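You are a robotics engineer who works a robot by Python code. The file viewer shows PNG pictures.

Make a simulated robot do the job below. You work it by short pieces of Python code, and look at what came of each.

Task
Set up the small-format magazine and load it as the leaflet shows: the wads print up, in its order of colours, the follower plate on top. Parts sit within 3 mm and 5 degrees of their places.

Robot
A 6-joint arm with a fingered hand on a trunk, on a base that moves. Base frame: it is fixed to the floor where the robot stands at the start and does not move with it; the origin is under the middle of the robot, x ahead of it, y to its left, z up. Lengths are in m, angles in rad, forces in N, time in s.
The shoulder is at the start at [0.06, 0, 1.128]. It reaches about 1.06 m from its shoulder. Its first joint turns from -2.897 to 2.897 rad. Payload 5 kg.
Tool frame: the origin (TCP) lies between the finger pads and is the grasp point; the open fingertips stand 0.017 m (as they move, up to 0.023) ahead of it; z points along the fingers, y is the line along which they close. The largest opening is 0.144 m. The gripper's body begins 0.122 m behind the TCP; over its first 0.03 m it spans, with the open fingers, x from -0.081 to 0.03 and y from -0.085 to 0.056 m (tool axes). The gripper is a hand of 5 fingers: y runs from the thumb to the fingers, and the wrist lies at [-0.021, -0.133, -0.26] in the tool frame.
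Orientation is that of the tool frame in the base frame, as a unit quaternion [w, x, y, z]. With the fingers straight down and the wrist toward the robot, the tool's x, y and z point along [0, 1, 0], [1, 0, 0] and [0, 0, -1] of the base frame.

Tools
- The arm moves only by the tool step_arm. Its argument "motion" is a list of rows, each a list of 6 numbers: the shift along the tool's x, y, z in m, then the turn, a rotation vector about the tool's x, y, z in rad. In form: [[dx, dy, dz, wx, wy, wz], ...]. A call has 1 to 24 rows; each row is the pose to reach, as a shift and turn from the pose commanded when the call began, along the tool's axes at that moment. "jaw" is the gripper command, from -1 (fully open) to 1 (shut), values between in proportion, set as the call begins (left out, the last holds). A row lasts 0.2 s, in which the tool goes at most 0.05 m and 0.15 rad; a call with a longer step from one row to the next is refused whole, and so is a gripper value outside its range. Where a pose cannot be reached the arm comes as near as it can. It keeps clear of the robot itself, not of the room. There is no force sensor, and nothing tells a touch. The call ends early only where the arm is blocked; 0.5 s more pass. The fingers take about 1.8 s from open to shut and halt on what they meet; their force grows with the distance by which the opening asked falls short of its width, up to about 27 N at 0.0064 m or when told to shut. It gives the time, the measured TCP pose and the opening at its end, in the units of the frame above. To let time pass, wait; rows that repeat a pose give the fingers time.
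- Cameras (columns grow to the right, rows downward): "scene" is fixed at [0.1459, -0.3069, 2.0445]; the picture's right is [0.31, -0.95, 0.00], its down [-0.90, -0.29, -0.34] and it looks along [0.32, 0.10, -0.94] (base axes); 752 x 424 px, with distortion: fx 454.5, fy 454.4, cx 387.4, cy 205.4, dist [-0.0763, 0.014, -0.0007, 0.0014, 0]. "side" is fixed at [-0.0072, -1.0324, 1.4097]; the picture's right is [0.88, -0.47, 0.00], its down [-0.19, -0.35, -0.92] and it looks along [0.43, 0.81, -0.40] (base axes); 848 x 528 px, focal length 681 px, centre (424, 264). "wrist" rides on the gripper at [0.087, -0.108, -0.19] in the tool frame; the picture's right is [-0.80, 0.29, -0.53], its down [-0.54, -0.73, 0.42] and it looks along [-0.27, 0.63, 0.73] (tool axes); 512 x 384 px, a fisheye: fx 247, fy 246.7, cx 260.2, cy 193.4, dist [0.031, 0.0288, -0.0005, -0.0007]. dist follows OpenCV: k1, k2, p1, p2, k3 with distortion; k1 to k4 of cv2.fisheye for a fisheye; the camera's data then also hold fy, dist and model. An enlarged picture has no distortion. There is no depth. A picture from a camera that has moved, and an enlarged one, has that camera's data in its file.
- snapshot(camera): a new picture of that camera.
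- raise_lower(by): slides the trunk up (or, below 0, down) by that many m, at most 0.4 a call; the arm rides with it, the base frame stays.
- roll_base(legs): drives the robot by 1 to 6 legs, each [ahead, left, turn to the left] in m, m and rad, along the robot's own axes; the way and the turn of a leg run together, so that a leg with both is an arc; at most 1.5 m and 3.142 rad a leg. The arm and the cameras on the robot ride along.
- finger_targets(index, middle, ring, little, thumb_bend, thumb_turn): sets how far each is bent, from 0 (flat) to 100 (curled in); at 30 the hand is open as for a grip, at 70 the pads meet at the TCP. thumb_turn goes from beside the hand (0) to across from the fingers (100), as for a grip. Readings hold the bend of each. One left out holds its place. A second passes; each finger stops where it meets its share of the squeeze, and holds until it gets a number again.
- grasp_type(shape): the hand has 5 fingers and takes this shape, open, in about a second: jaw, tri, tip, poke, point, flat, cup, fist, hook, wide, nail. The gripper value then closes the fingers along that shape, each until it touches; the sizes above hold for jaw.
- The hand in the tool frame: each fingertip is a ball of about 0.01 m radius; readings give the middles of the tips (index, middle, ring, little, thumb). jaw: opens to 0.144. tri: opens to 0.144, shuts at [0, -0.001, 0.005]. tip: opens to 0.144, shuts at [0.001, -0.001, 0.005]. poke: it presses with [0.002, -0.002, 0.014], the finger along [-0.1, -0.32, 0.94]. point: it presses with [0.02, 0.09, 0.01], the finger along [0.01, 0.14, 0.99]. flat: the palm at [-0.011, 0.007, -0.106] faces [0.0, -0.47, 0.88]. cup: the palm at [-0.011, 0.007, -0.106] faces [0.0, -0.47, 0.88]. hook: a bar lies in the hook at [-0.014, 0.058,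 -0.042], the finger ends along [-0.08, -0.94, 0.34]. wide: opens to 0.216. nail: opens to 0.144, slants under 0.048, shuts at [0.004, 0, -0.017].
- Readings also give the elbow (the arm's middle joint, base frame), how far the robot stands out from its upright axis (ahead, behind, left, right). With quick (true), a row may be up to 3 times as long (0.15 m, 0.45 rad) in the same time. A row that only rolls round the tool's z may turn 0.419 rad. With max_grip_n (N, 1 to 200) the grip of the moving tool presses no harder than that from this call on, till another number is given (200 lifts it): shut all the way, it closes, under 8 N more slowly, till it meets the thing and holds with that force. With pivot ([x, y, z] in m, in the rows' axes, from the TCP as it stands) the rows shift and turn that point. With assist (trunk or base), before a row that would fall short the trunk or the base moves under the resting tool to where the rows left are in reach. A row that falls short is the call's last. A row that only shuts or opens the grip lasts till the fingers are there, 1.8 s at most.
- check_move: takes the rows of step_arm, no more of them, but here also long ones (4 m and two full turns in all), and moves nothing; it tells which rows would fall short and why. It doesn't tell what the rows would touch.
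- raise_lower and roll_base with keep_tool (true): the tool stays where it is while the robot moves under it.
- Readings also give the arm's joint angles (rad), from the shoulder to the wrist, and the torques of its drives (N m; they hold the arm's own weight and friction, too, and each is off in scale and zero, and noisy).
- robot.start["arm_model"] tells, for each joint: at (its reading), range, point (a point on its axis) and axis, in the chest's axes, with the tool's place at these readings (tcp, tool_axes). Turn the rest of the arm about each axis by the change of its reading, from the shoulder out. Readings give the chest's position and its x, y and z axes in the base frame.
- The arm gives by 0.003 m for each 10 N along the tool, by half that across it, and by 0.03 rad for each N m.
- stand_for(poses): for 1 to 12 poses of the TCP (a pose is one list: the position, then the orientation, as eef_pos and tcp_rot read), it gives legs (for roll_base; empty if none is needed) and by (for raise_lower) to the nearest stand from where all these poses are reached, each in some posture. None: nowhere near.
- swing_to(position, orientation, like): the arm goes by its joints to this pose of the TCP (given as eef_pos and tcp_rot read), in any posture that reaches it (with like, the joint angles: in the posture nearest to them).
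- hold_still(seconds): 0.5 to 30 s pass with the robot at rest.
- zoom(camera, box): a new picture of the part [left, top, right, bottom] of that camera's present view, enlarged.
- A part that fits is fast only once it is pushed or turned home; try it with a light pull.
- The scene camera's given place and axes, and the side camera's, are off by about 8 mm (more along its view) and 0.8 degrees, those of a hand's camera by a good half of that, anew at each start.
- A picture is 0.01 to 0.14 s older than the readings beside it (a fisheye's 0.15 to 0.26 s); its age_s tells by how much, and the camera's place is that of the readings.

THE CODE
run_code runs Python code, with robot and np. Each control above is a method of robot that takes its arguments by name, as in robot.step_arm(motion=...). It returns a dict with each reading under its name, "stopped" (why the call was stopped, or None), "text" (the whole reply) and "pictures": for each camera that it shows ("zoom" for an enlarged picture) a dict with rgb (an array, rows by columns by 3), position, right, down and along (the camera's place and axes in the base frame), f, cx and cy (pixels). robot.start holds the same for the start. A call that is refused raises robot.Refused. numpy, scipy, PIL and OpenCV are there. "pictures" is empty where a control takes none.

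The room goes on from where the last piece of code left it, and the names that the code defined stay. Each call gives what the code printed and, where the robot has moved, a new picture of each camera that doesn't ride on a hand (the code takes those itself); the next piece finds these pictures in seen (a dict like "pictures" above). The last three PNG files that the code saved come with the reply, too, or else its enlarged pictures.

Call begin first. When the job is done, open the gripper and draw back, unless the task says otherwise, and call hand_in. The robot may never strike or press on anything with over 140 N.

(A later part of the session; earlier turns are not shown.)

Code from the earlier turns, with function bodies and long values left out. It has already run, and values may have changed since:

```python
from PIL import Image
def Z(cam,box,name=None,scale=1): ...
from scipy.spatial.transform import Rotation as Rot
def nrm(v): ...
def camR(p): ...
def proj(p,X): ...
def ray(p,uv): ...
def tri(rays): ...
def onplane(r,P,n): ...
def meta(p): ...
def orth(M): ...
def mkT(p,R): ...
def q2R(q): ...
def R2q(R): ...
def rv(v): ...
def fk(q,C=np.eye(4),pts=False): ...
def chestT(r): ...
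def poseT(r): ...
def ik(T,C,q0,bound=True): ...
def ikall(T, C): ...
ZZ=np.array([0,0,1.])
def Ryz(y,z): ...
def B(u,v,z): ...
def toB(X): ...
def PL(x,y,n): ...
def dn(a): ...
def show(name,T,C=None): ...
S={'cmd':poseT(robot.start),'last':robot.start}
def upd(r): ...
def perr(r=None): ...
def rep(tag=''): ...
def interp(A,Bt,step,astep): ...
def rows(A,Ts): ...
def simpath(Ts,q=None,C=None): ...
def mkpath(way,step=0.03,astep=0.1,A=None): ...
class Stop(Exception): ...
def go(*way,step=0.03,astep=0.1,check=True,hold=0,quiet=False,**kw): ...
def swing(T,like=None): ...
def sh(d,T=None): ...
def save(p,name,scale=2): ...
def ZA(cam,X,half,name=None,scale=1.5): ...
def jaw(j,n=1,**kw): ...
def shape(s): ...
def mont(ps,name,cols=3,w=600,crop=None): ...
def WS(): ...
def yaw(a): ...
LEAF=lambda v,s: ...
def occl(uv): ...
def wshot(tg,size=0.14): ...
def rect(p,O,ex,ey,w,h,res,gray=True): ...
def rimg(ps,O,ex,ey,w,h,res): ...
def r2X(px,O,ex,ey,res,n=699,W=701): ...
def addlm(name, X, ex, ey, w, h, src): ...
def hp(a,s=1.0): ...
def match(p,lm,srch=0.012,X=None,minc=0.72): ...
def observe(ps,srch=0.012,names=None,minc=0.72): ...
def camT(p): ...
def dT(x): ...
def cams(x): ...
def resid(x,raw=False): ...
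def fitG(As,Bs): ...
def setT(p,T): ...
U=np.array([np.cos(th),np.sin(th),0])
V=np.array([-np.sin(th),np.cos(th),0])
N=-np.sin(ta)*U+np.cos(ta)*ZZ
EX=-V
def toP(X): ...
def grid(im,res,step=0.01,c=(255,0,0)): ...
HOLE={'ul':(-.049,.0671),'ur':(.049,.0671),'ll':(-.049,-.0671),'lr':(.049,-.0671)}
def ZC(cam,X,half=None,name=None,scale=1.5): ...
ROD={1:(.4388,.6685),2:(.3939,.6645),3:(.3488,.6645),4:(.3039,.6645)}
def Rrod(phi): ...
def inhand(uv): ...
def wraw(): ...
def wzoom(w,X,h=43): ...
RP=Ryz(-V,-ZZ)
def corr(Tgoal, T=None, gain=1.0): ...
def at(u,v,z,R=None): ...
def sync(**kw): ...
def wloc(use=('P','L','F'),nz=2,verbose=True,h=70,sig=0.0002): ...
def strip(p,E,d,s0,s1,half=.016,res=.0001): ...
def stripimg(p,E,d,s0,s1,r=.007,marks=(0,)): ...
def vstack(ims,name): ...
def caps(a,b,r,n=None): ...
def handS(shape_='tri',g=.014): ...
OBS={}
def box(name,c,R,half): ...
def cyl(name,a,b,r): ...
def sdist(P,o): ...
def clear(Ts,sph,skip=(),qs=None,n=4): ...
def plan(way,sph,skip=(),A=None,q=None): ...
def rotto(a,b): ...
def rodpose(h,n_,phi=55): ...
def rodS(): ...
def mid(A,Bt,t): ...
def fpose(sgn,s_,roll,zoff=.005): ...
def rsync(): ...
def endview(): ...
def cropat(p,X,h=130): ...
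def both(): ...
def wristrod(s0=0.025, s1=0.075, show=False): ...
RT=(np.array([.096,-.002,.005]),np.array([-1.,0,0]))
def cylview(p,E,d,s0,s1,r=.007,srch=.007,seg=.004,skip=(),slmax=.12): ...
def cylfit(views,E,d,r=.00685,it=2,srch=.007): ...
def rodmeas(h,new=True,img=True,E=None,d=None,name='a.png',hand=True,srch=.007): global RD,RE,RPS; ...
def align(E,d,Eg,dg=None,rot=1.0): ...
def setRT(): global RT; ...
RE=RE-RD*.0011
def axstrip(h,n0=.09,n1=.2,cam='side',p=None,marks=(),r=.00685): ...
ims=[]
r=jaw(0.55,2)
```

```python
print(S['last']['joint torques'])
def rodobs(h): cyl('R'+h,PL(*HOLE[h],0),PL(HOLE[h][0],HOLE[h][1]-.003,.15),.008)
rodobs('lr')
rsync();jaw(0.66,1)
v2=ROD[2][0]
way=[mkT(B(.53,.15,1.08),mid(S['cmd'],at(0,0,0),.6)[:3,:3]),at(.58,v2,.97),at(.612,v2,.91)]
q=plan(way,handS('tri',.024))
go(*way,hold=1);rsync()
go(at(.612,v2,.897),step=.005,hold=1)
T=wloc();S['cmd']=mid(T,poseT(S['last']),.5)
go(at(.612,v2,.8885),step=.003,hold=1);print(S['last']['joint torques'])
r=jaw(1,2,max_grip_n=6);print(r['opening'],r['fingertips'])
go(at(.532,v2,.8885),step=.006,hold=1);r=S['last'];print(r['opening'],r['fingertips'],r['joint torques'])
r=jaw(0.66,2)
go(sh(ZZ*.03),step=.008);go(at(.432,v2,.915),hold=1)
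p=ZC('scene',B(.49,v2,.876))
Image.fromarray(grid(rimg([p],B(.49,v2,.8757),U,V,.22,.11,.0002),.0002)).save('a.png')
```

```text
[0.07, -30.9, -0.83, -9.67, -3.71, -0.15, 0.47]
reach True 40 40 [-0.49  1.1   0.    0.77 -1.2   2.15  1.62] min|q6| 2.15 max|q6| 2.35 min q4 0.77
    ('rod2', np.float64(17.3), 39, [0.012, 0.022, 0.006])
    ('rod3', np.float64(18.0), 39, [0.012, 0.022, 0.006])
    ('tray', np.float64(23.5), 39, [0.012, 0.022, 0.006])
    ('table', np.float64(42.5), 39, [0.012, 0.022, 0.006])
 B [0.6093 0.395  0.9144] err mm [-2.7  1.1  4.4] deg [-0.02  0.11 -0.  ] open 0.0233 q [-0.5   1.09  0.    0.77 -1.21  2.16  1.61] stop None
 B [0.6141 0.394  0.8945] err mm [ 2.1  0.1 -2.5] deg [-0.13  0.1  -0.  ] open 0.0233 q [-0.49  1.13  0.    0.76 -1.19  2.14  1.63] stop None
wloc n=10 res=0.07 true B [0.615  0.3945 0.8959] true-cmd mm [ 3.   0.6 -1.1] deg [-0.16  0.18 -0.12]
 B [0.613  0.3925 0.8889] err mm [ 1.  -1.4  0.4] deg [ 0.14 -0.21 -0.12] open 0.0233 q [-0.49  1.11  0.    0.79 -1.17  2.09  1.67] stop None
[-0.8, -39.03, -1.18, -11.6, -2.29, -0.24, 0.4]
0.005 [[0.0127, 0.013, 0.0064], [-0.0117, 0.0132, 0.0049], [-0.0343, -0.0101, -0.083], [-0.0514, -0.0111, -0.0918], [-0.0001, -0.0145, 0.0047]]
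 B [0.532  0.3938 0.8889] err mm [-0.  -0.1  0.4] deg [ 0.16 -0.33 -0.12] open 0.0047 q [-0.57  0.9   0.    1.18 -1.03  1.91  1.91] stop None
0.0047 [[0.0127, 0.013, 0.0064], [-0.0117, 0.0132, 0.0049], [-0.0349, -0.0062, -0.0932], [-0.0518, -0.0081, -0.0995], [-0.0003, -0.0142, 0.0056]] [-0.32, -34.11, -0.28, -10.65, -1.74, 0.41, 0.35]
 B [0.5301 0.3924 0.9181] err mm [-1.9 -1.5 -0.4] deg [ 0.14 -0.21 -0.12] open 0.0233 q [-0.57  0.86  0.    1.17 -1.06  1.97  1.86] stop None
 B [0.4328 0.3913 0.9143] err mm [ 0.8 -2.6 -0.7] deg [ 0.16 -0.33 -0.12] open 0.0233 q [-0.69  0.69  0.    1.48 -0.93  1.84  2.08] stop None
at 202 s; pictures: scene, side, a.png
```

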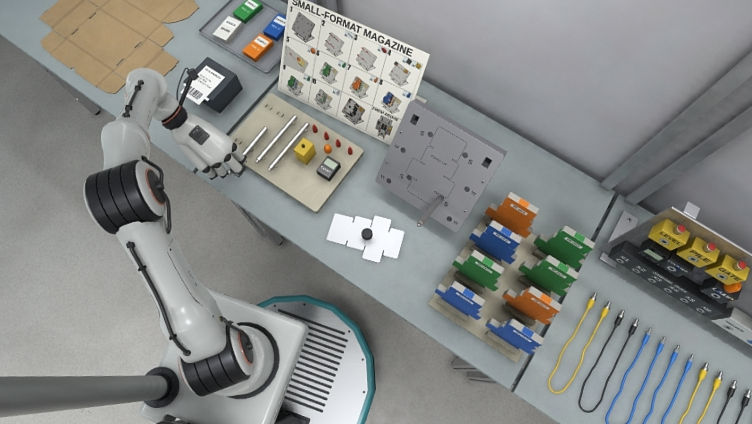

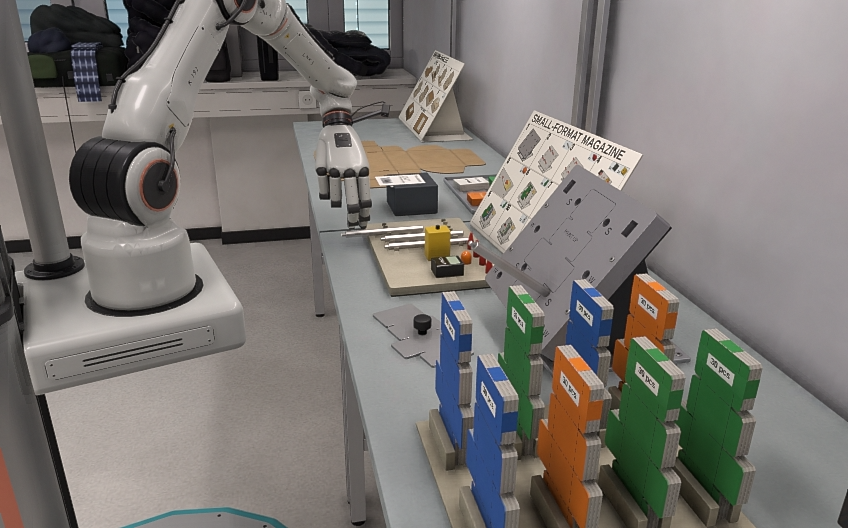

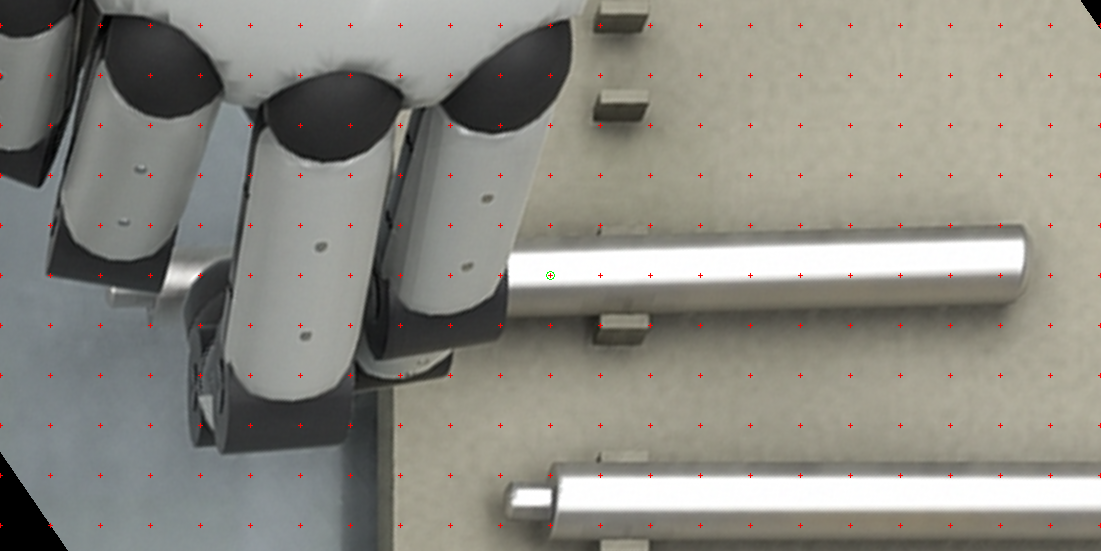

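```python
def fuse(**kw):
    T=wloc(**kw);S['cmd']=mid(T,poseT(S['last']),.4);return S['cmd']
def settle(G_,tol=.0007,n=3,step=.004,**kw):
    for k in range(n):
        go(G_,step=step,hold=2,quiet=True);T=fuse(verbose=False,**kw);e=T[:3,3]-G_[:3,3]
        print('settle',(toB(e)*1000).round(1),'deg',np.degrees(toB(Rot.from_matrix(T[:3,:3]@G_[:3,:3].T).as_rotvec())).round(2),'| read',(toB(np.array(S['last']['eef_pos'])-G_[:3,3])*1000).round(1))
        if np.abs(e).max()<tol: break
    return T
rsync()
Ry=yaw(1.0)@RP
go(at(.433,.3922,.895,Ry),step=.008,hold=1);rsync()
go(at(.433,.3922,.8815,Ry),step=.005,hold=1)
r=jaw(1,2,max_grip_n=7);print(r['opening'],r['fingertips'])
go(sh(-U*.023),step=.004,hold=1)
r=jaw(0.66,2)
T=settle(at(.4335,.3925,.8815,Ry),tol=.001)
p=ZC('scene',B(.49,v2,.876));p1=ZC('side',B(.47,v2,.89),None,'b.png')
Image.fromarray(grid(rimg([p],B(.49,v2,.8757),U,V,.22,.11,.0002),.0002)).save('a.png')
wristrod()
```

```text
B [0.432  0.3931 0.8927] err mm [-1.   0.9 -2.3] deg [ 0.02 -0.11 -0.08] open 0.0233 q [-0.7   0.72  0.    1.48 -0.92  1.8   2.09] stop None
 B [0.4326 0.3921 0.8838] err mm [-0.4 -0.1  2.3] deg [-0.41  0.4   0.5 ] open 0.0233 q [-0.7   0.74  0.    1.48 -0.92  1.78  2.09] stop None
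0.0079 [[0.013, 0.0146, 0.0059], [-0.0117, 0.0149, 0.0051], [-0.0358, -0.0098, -0.0839], [-0.0505, -0.0098, -0.0935], [-0.0002, -0.0154, 0.0044]]
 B [0.4095 0.392  0.8844] err mm [-0.5 -0.2  2.9] deg [-0.39  0.29  0.26] open 0.0075 q [-0.73  0.71  0.    1.53 -0.89  1.76  2.13] stop None
settle [ 0.5 -0.1  2.6] deg [-0.34  0.49  0.44] | read [ 0.5 -0.1  2.4]
settle [-0.2  0.7 -0.5] deg [ 0.15  0.01 -0.36] | read [-0.5  0.7 -0.8]
wrist rod: off at tcp -0.70 mm, slope -0.00 deg, l=[ 0.    0.87 -0.5 ] open 0.0245 t=210.9
at 211 s; pictures: scene, side, b.png, a.png
```

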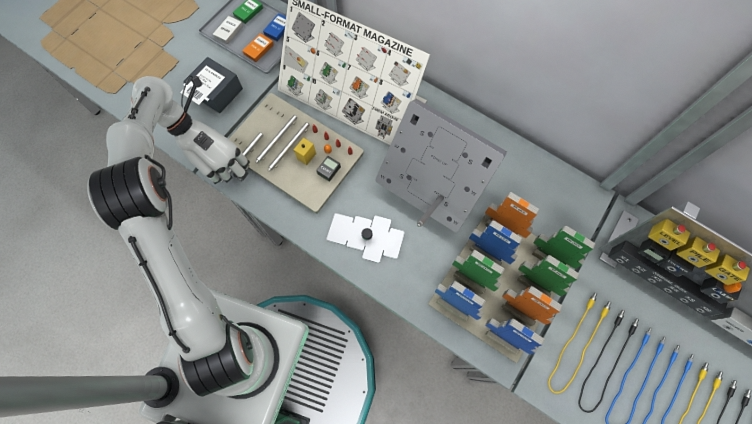

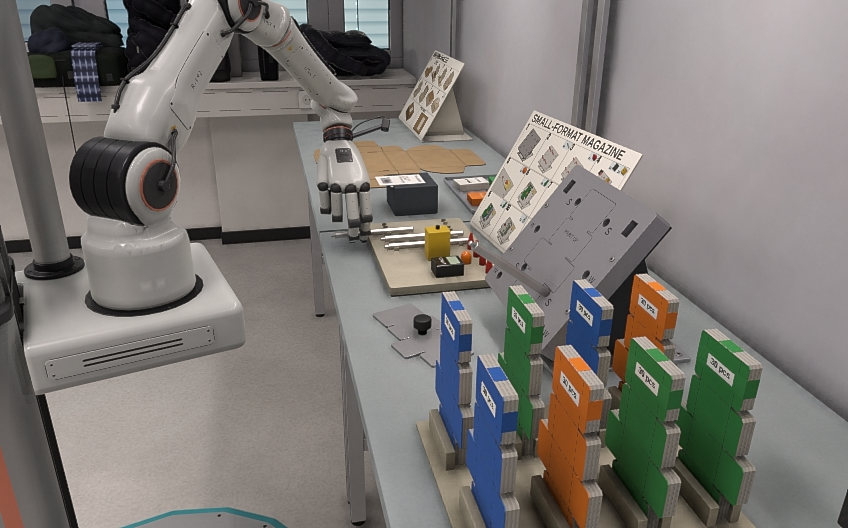

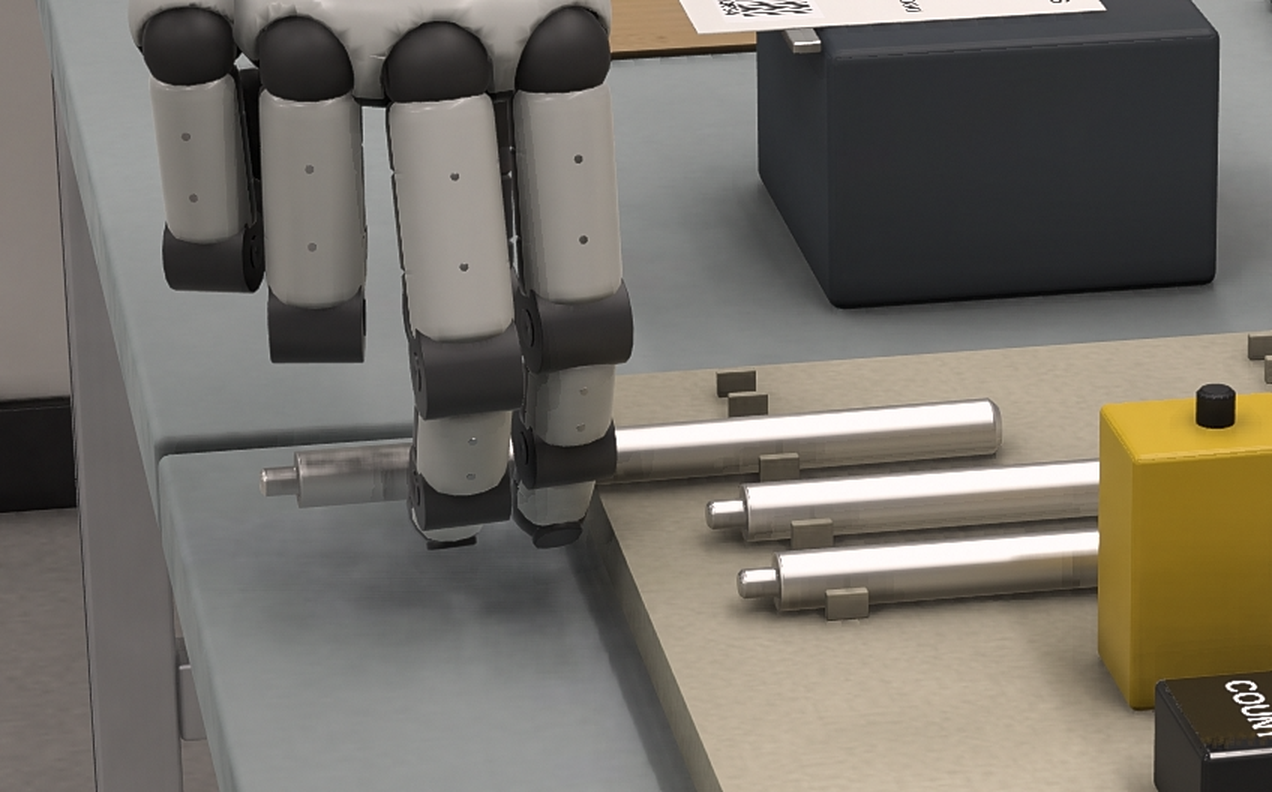

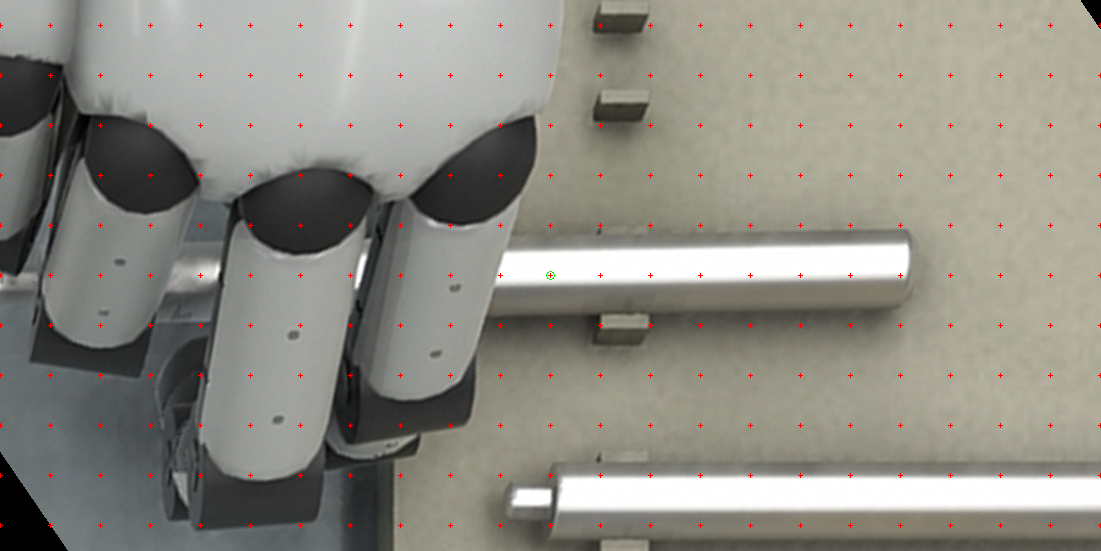

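```python
r=jaw(1,3,max_grip_n=11);print(r['opening'],r['fingertips']);wristrod()
go(sh(ZZ*.014),step=.003,hold=1);wristrod()
r=upd(robot.hold_still(seconds=5));print(r['fingertips']);wristrod()
def rodworld(name='a.png'):
    global RE,RD,RT
    T=poseT(S['last']);E=T[:3,3]+T[:3,:3]@RT[0];d=T[:3,:3]@RT[1];g_=RT[0][0]
    ps=[ZC('scene',E+d*.08),ZC('side',E+d*.085)]
    E,d,rs=cylfit([(p,.004,g_-.045) for p in ps],E,d);RE,RD=E,d;setRT()
    print('in tool end',RT[0].round(4),RT[1].round(3),'at tcp',(RT[0]-RT[1]*RT[0][0]/RT[1][0]).round(4))
    vstack([stripimg(p,E,d,-.015,.19,r=.00685,marks=(0,.174,.1826)) for p in ps],name)
RT=(np.array([.128,0,.006]),np.array([-1.,0,0]));rodworld()
```

```text
0.0088 [[0.0129, 0.0154, 0.0065], [-0.0118, 0.0144, 0.0061], [-0.0345, -0.0103, -0.0861], [-0.0517, -0.01, -0.0953], [-0.0003, -0.0151, 0.0038]]
wrist rod: off at tcp -2.35 mm, slope 1.03 deg, l=[ 0.    0.87 -0.5 ] open 0.0088 t=212.4
 B [0.4327 0.3931 0.8946] err mm [-0.6 -0.1 -0.4] deg [ 0.09 -0.09 -0.07] open 0.0087 q [-0.7   0.72  0.    1.48 -0.92  1.8   2.1 ] stop None
wrist rod: off at tcp 0.80 mm, slope -0.34 deg, l=[ 0.    0.87 -0.5 ] open 0.0087 t=213.8
[[0.0116, 0.0154, 0.0061], [-0.0118, 0.0144, 0.0061], [-0.0359, -0.0057, -0.0931], [-0.0523, -0.0075, -0.0996], [-0.0003, -0.0151, 0.0038]]
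wrist rod: off at tcp 0.65 mm, slope 0.80 deg, l=[ 0.    0.87 -0.5 ] open 0.0089 t=218.8
in tool end [0.128  0.0038 0.0076] [-0.999 -0.03  -0.014] at tcp [ 0.     -0.      0.0058]
at 219 s; pictures: scene, side, a.png
```

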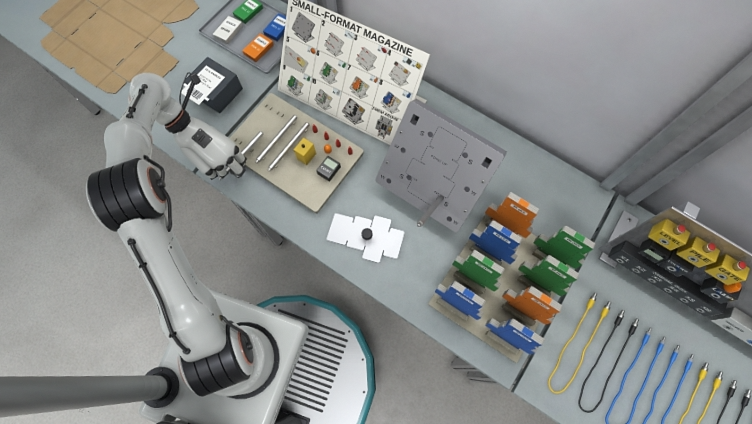

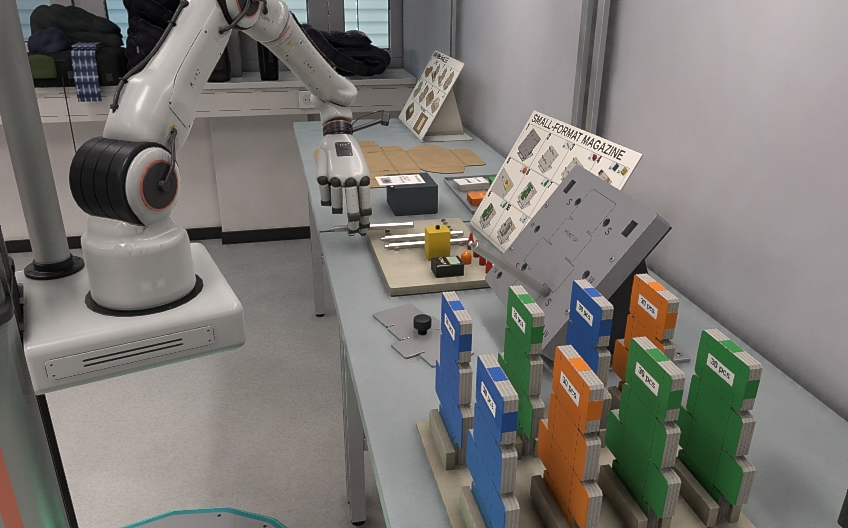

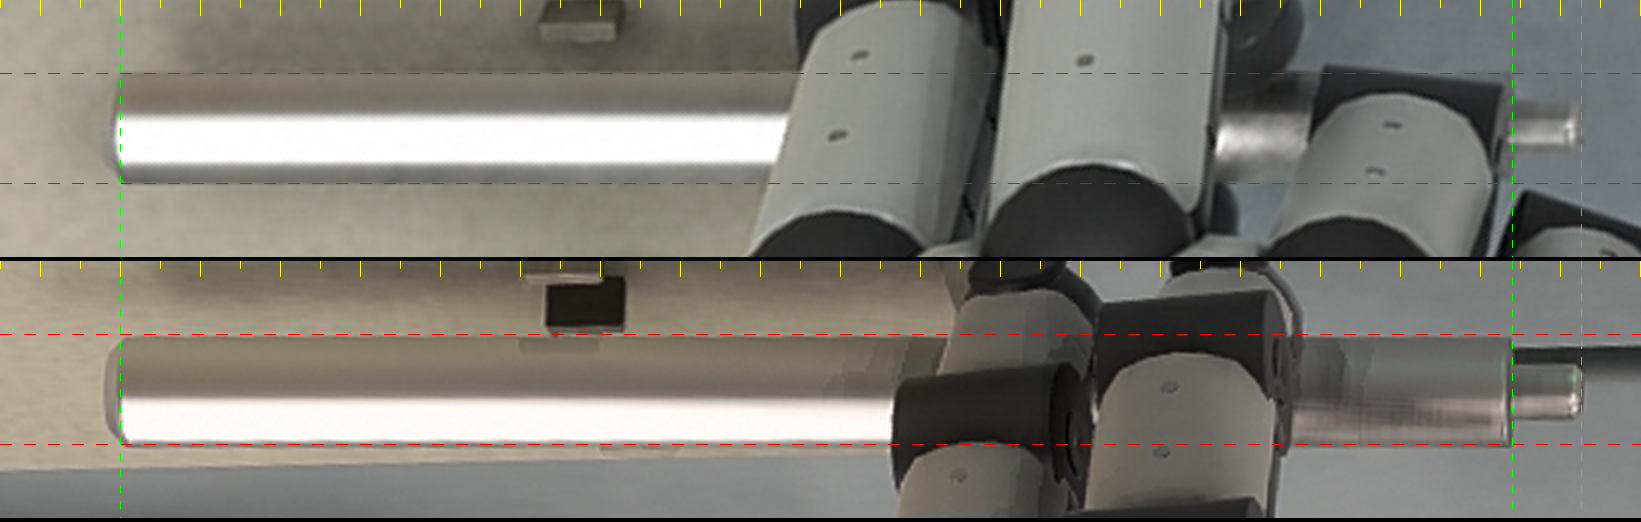

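```python
OBS.pop('rod2',None)
def carry(h):
    G1=rodpose(h,.035);C=S['cmd']
    b=toB(C[:3,3])
    w1=mkT(B(.415,b[1],.925),C[:3,:3]);w2=mkT(B(.415,.08,.93),C[:3,:3])
    g=toB(G1[:3,3])
    w3=mkT(B(.44,.03,.99),mid(C,G1,.55)[:3,:3])
    return [w1,w2],[w3],[G1,rodpose(h,.012)]
a,b,c=carry('ll')
q=plan(a+b+c,rodS())
go(*a,step=.015);wristrod()
go(*b,step=.012,astep=.06);p=wristrod()
```

```text
reach True 47 47 [-0.16  0.61  0.    1.82 -2.12  2.3   0.95] min|q6| 1.36 max|q6| 2.32 min q4 1.5
    ('plate', np.float64(12.0), 46, [0.121, 0.004, 0.008])
    ('yellow', np.float64(15.0), 11, [0.121, 0.004, 0.008])
    ('tray', np.float64(21.5), 0, [0.121, 0.004, 0.008])
    ('counter', np.float64(23.5), 16, [0.121, 0.004, 0.008])
 B [0.4154 0.0789 0.9281] err mm [ 0.4 -1.1 -1.9] deg [ 0.09 -0.09 -0.07] open 0.0074 q [-0.26  0.14  0.    2.29 -0.99  1.35  2.08] stop None
wrist rod: off at tcp -0.65 mm, slope 0.86 deg, l=[ 0.    0.87 -0.5 ] open 0.0074 t=224.6
 B [0.4399 0.0304 0.9883] err mm [-0.1  0.4 -1.7] deg [ 0.22 -0.34 -0.1 ] open 0.0075 q [-0.3   0.39  0.    2.03 -1.48  1.98  1.53] stop None
wrist rod: off at tcp -0.55 mm, slope -0.00 deg, l=[ 0.    0.87 -0.5 ] open 0.0075 t=227.3
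at 227 s; pictures: scene, side, 420_zoom.png, 423_zoom.png
```

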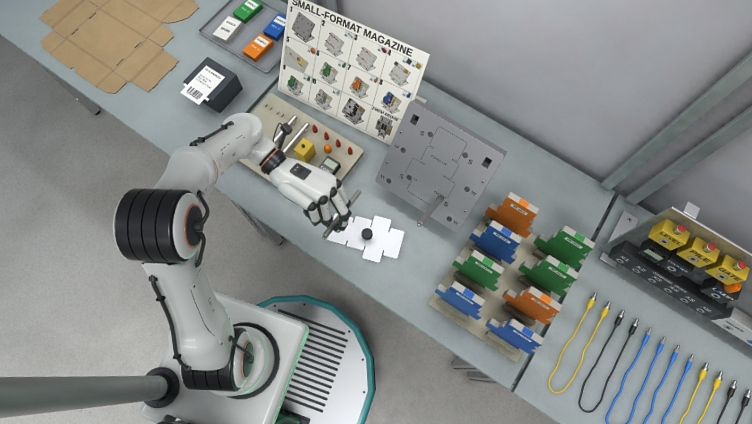

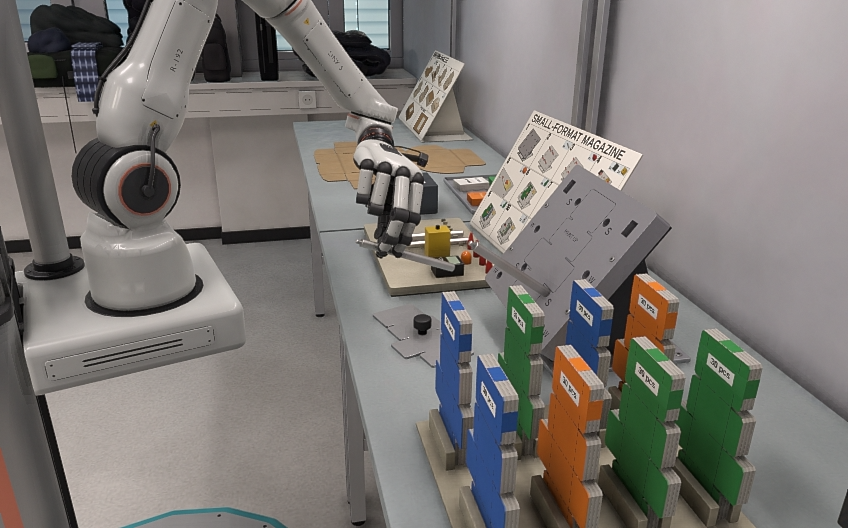

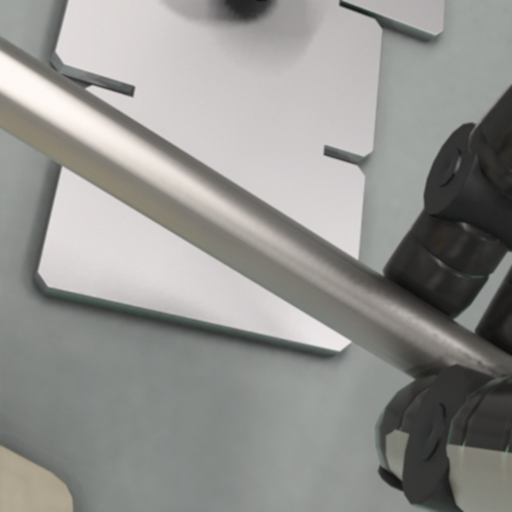

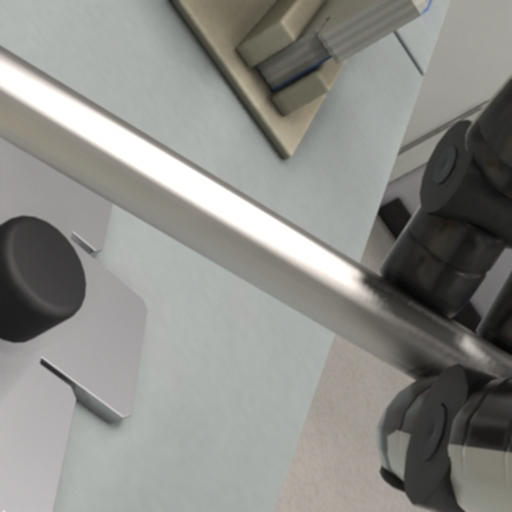

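```python
print(S['last']['fingertips'])
T=poseT(S['last']);E=T[:3,3]+T[:3,:3]@RT[0];d=T[:3,:3]@RT[1]
ps=[ZC('scene',E+d*.08),ZC('side',E+d*.085)]
E,d,rs=cylfit([(ps[0],.003,.17,[(.055,.145)]),(ps[1],.003,.17)],E,d);RE,RD=E,d;setRT()
print('in tool end',RT[0].round(4),RT[1].round(3),'at tcp',(RT[0]-RT[1]*RT[0][0]/RT[1][0]).round(4))
vstack([stripimg(p,E,d,-.015,.19,r=.00685,marks=(0,.174,.1826)) for p in ps],'a.png')
```

```text
[[0.013, 0.0147, 0.0054], [-0.0132, 0.0141, 0.0047], [-0.0359, -0.0057, -0.0931], [-0.0523, -0.0075, -0.0996], [-0.0011, -0.0154, 0.0044]]
in tool end [ 0.1281 -0.0002  0.0081] [-1.    -0.002 -0.024] at tcp [ 0.     -0.0005  0.005 ]
at 227 s; pictures: a.png
```

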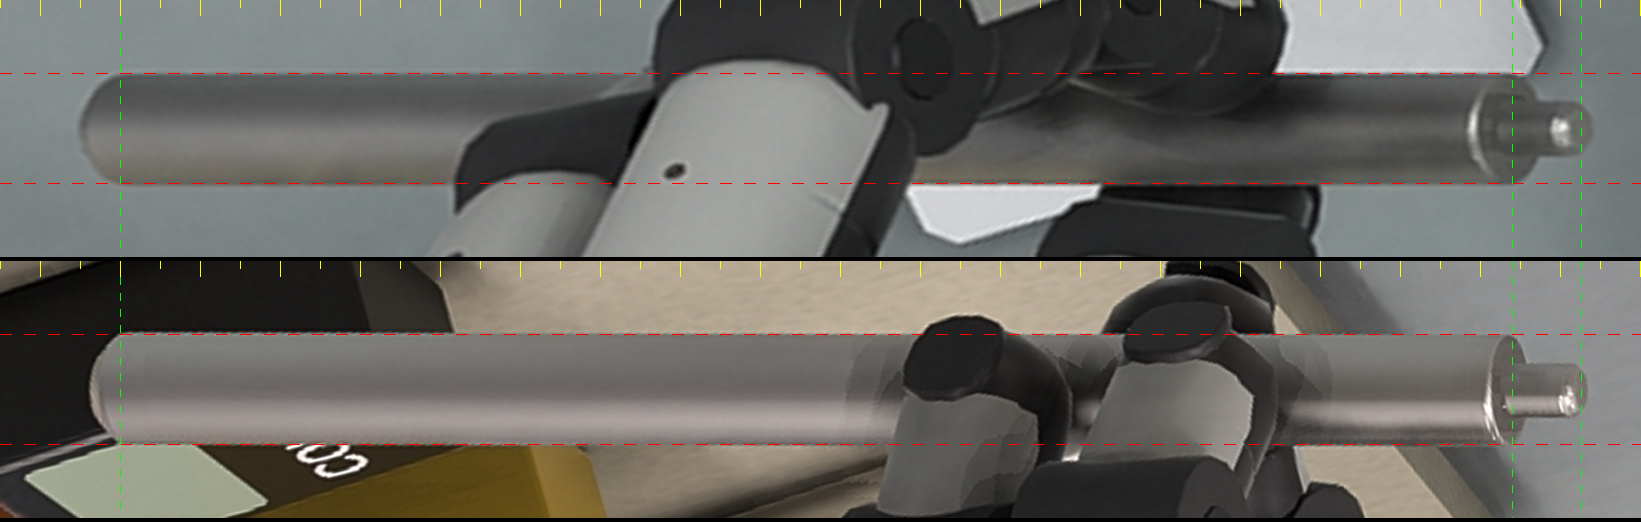

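```python
rsync()
go(rodpose('ll',.035),rodpose('ll',.010),step=.012,astep=.06,hold=1)
rodmeas('ll',name='a.png');setRT()
go(align(RE,RD,PL(*HOLE['ll'],.004)),step=.003,astep=.02,hold=1)
rodmeas('ll',E=PL(*HOLE['ll'],.004),d=N,srch=.004,name='b.png')
```

```text
B [ 0.5443 -0.0475  1.0564] err mm [0.8 0.6 1.1] deg [-0.09  0.03  0.21] open 0.0075 q [-0.16  0.63  0.    1.8  -2.13  2.32  0.97] stop None
rod end [-51.46 -66.03  10.02] off at plate [-2.48  1.1 ] off at end [-2.46  1.07] tilt deg [ 0.09 -0.2 ] in tool [ 0.1281 -0.0013  0.007 ] [-1.    -0.006 -0.022]
 B [ 0.5477 -0.0504  1.0518] err mm [-0.1 -0.   0.7] deg [-0.03 -0.17  0.28] open 0.0075 q [-0.15  0.64  0.    1.8  -2.13  2.31  0.98] stop None
rod end [-47.69 -67.18   4.  ] off at plate [ 1.31 -0.07] off at end [ 1.31 -0.08] tilt deg [ 0.   -0.17] in tool [ 0.1286 -0.0005  0.0075] [-1.    -0.006 -0.024]
at 232 s; pictures: scene, side, a.png, b.png
```

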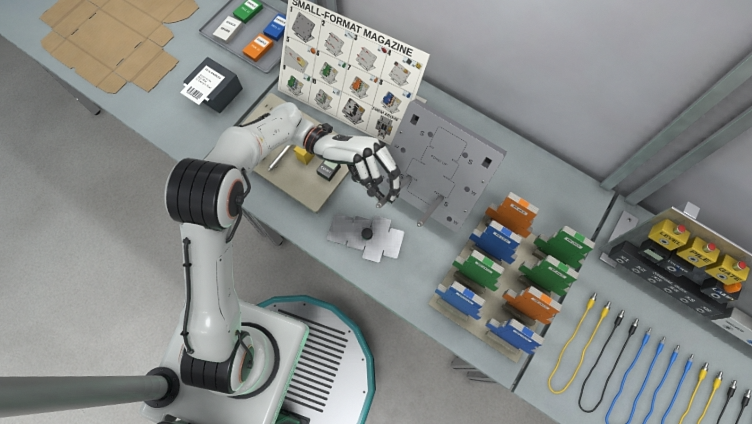

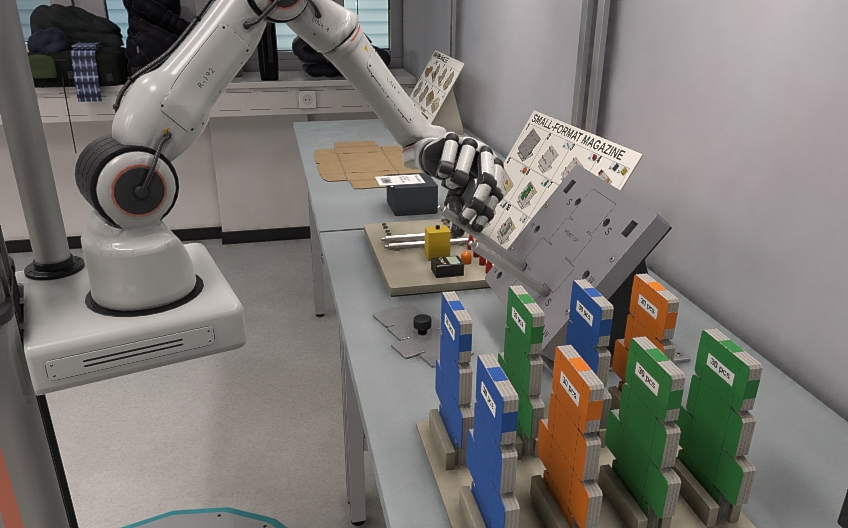

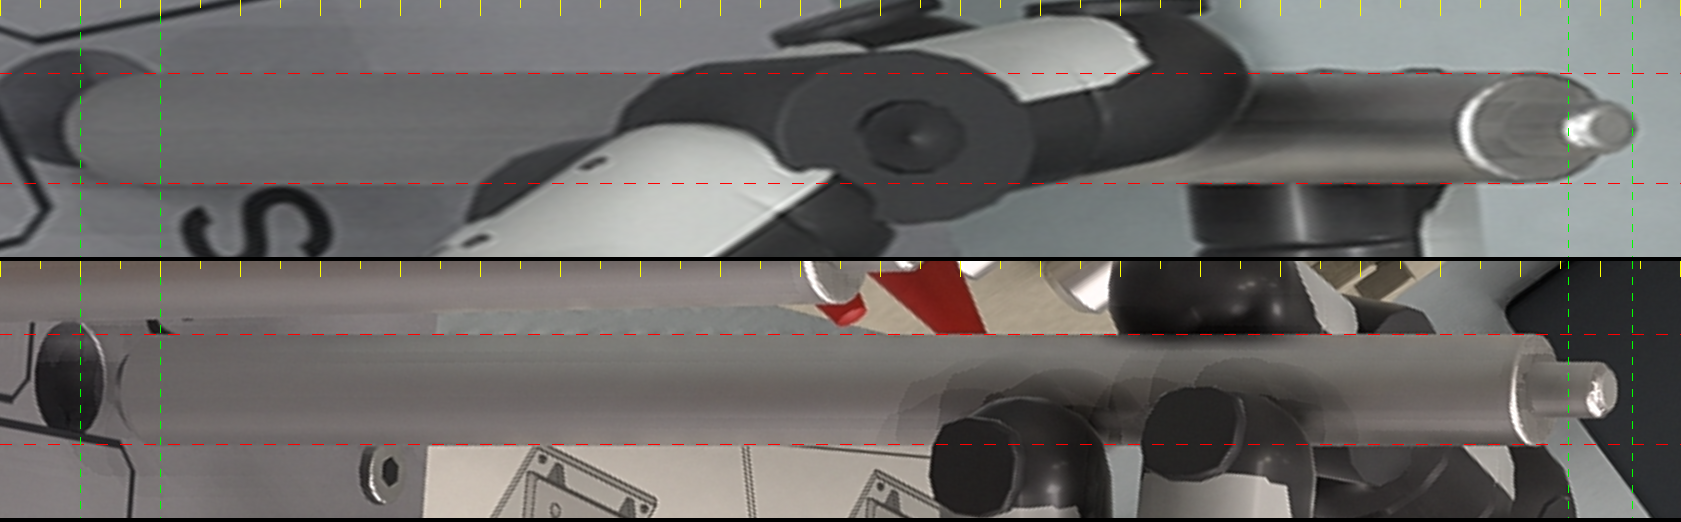

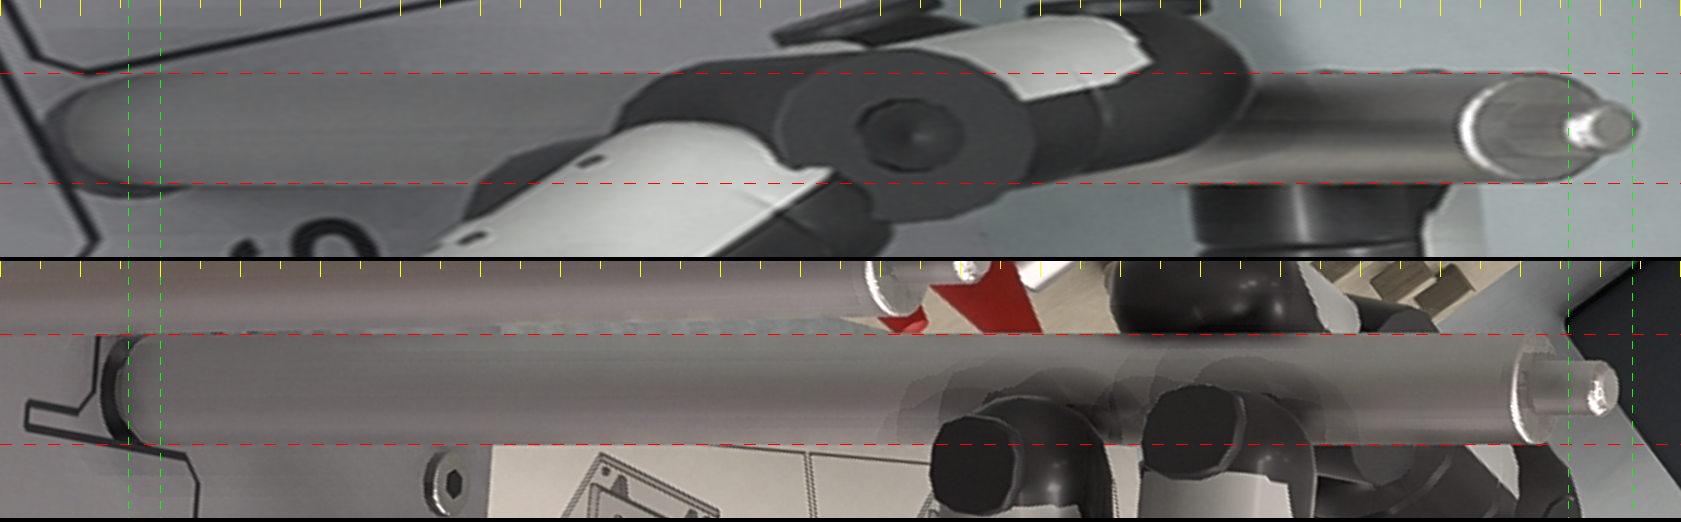

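```python
go(sh(-EX*.0012),step=.002,hold=1,quiet=True)
go(sh(-N*.009),step=.0015,hold=1);print(S['last']['joint torques'])
rodmeas('ll',E=PL(*HOLE['ll'],-.007),d=N,srch=.004)
```

```text
B [ 0.5553 -0.0484  1.0438] err mm [ 0.3  0.8 -1.8] deg [0.   0.03 0.3 ] open 0.0075 q [-0.15  0.67  0.    1.77 -2.13  2.3   0.97] stop None
[-0.55, -28.31, -0.51, -9.55, -3.34, 0.0, 0.44]
rod end [-49.1  -67.27  -7.  ] off at plate [-0.11 -0.22] off at end [-0.1  -0.17] tilt deg [-0.08 -0.41] in tool [0.1288 0.0016 0.0069] [-1.    -0.014 -0.021]
at 234 s; pictures: scene, side, a.png
```

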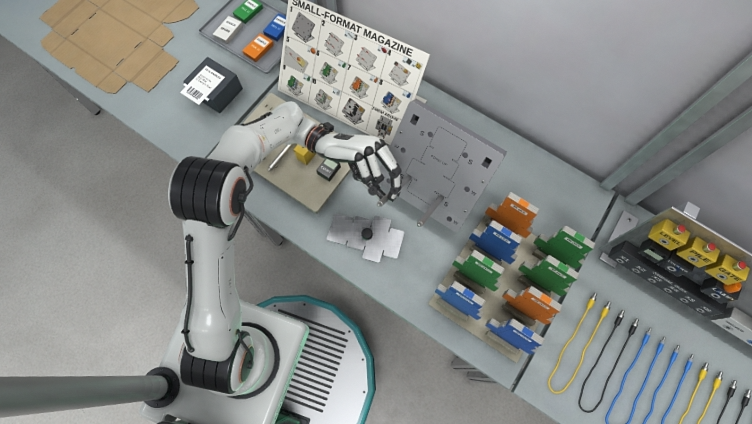

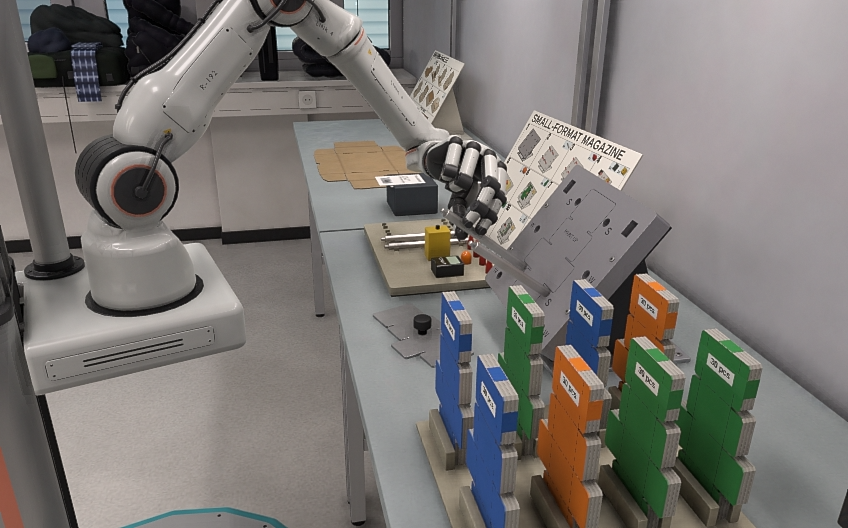

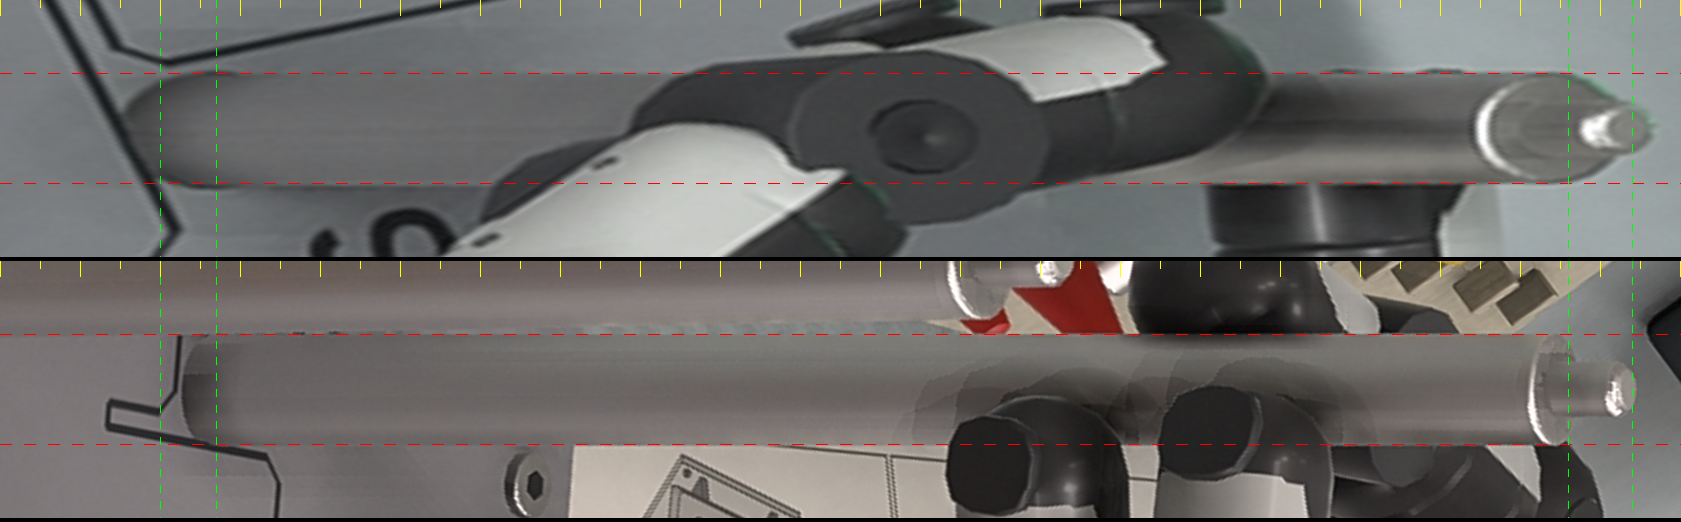

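```python
def finish_rod(h,dist=.027):
    go(sh(-N*dist),step=.002,hold=1);print(S['last']['joint torques'])
    im=axstrip(h,.02,.17,marks=(.1538,))
    go(sh(N*.002),step=.002,quiet=True)
    jaw(0.55,2)
    go(sh(-S['cmd'][:3,2]*.05+N*.01),sh(-S['cmd'][:3,2]*.09+N*.05),step=.012,hold=1)
    rodobs(h);rodmeas(h,E=PL(*HOLE[h],-.029),d=N,hand=False,name='b.png');rsync()
finish_rod('ll')
def slide_rod(vv,u0=.612):
    jaw(0.66,1)
    way=[mkT(B(.53,.17,1.08),mid(S['cmd'],at(0,0,0),.6)[:3,:3]),at(.58,vv,.99),at(u0,vv,.91)]
    plan(way+[at(u0,vv,.8885),at(.532,vv,.8885)],handS('tri',.024),skip=('tray',))
    return way
v3=ROD[3][0];way=slide_rod(v3)
```

```text
B [ 0.5753 -0.0486  1.0314] err mm [-1.   0.5  2.4] deg [-0.17 -0.01  0.09] open 0.0082 q [-0.14  0.74  0.    1.69 -2.14  2.3   0.97] stop None
[-1.06, -27.32, -0.63, -10.29, -4.27, -1.66, 0.94]
 B [0.5652 0.024  1.1035] err mm [-0.4 -0.5  0.7] deg [-0.01 -0.12  0.38] open 0.0337 q [-0.26  0.66  0.    1.61 -2.27  2.54  0.65] stop None
rod end [-49.38 -66.9  -29.  ] off at plate [-0.22 -0.25] off at end [-0.38  0.2 ] tilt deg [ 0.31 -0.88] in tool [ 0.1774 -0.0006  0.0978] [-1.    -0.015 -0.013]
reach True 40 40 [-0.53  0.81  0.    1.34 -0.99  1.8   1.96] min|q6| 1.8 max|q6| 2.54 min q4 1.01
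    ('rod4', np.float64(1.9), 36, [0.012, 0.029, 0.0])
    ('rod3', np.float64(4.5), 37, [0.012, 0.022, 0.006])
    ('yellow', np.float64(16.1), 36, [0.014, 0.06, -0.046])
    ('table', np.float64(21.0), 33, [0.012, 0.022, 0.006])
at 244 s; pictures: scene, side, b.png
```

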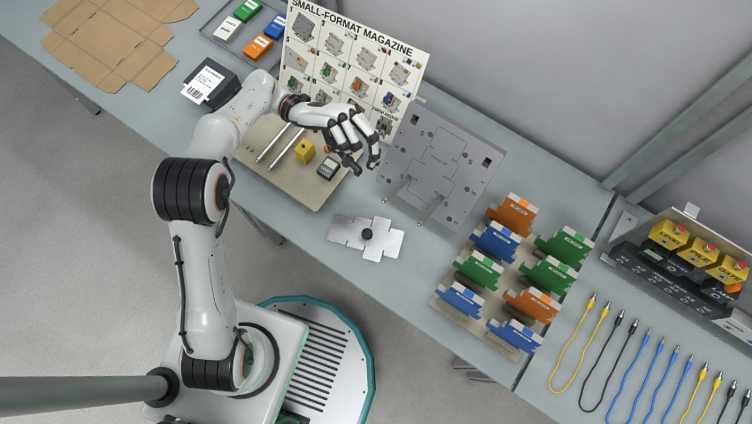

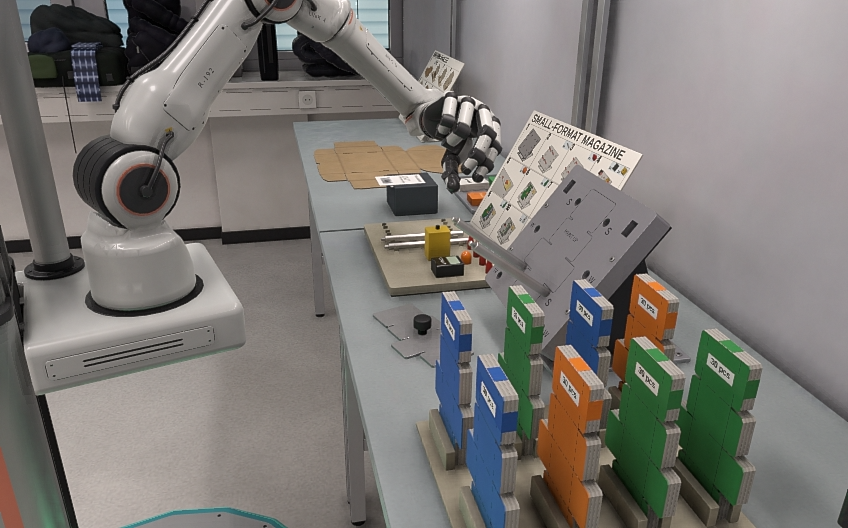

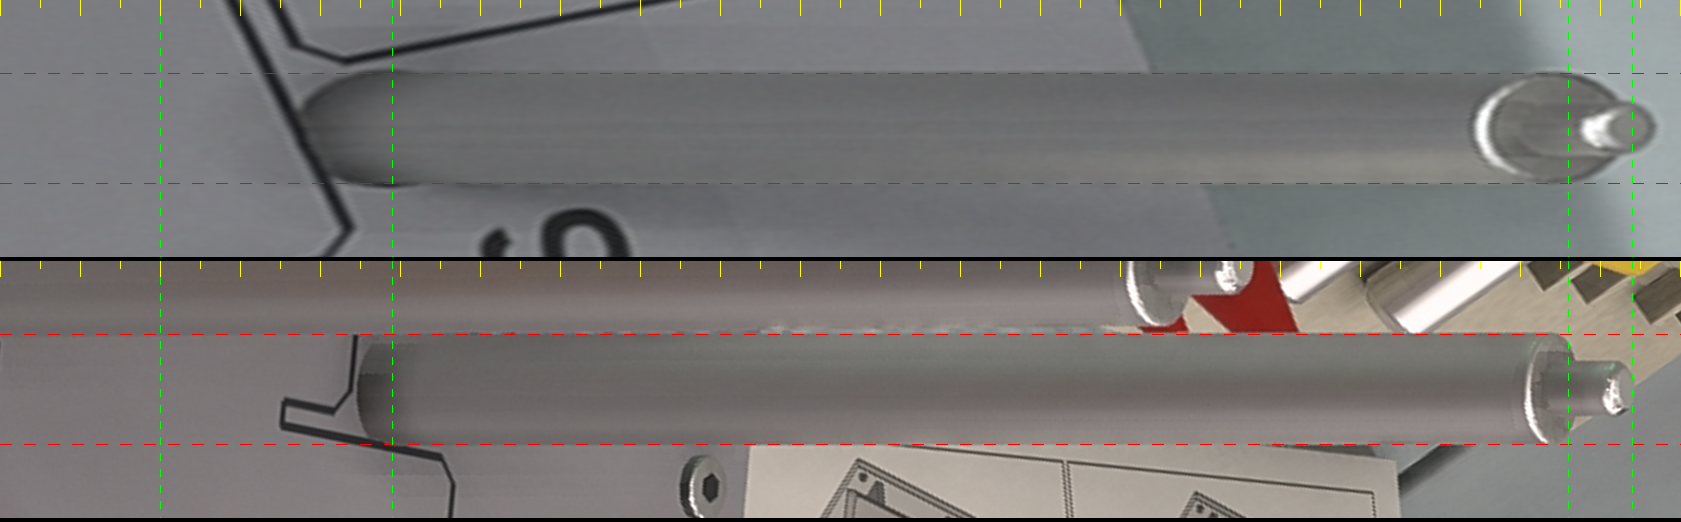

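```python
def stroke1(vv,way):
    go(*way,hold=1);rsync()
    settle(at(.612,vv,.897),tol=.0015,n=2)
    go(at(.612,vv,.8885),step=.003,hold=1);print(S['last']['joint torques'])
    r=jaw(1,2,max_grip_n=6);print(r['opening'],r['fingertips'])
    go(at(.532,vv,.8885),step=.006,hold=1)
    r=jaw(0.66,2)
    go(sh(ZZ*.03),step=.008,quiet=True);go(at(.432,vv,.915),hold=1)
def rodtop(vv,name='a.png',u1=.58):
    p=ZC('scene',B(.49,vv,.876))
    a,b=cylview(p,B(u1,vv,.8757),-U,.005,u1-.515,.00685)
    o=p['position'];a,b=[toB(onplane((o,nrm(x_-o)),[0,0,.8757],ZZ)) for x_ in (a,b)]
    sl=(a[1]-b[1])/(a[0]-b[0]);print('rod v at .433',b[1]+sl*(.433-b[0]),'yaw',np.degrees(sl))
    Image.fromarray(grid(rimg([p],B(.49,vv,.8757),U,V,.22,.07,.0002),.0002)).save(name)
    return b[1]+sl*(.433-b[0]),np.degrees(sl)
stroke1(v3,way);vg,yw=rodtop(v3)
```

```text
B [0.6114 0.351  0.9091] err mm [-0.6  2.2 -0.9] deg [-0.3   0.54 -0.12] open 0.0246 q [-0.45  0.98  0.    0.99 -1.13  2.    1.71] stop None
settle [ 1.  -0.5 -0.3] deg [ 0.29 -0.28 -0.12] | read [ 0.6 -1.   0.2]
 B [0.6135 0.3482 0.8881] err mm [ 1.5 -0.6 -0.4] deg [-0.13  0.1   0.22] open 0.0246 q [-0.45  0.99  0.    1.02 -1.1   1.94  1.76] stop None
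[-0.85, -37.49, -0.76, -11.48, -2.36, -0.09, 0.43]
0.0072 [[0.0136, 0.0126, 0.0053], [-0.0125, 0.0128, 0.0049], [-0.0353, -0.0094, -0.0902], [-0.052, -0.0082, -0.0993], [0.0003, -0.0146, 0.004]]
 B [0.5312 0.3467 0.8889] err mm [-0.8 -2.1  0.4] deg [-0.11 -0.02  0.11] open 0.0059 q [-0.53  0.81  0.    1.35 -1.    1.79  1.96] stop None
 B [0.4315 0.3457 0.9158] err mm [-0.5 -3.1  0.8] deg [0.   0.   0.22] open 0.0233 q [-0.65  0.6   0.    1.63 -0.92  1.75  2.1 ] stop None
rod v at .433 0.3500305988586706 yaw -1.0330860201530188
at 260 s; pictures: scene, side, a.png
```

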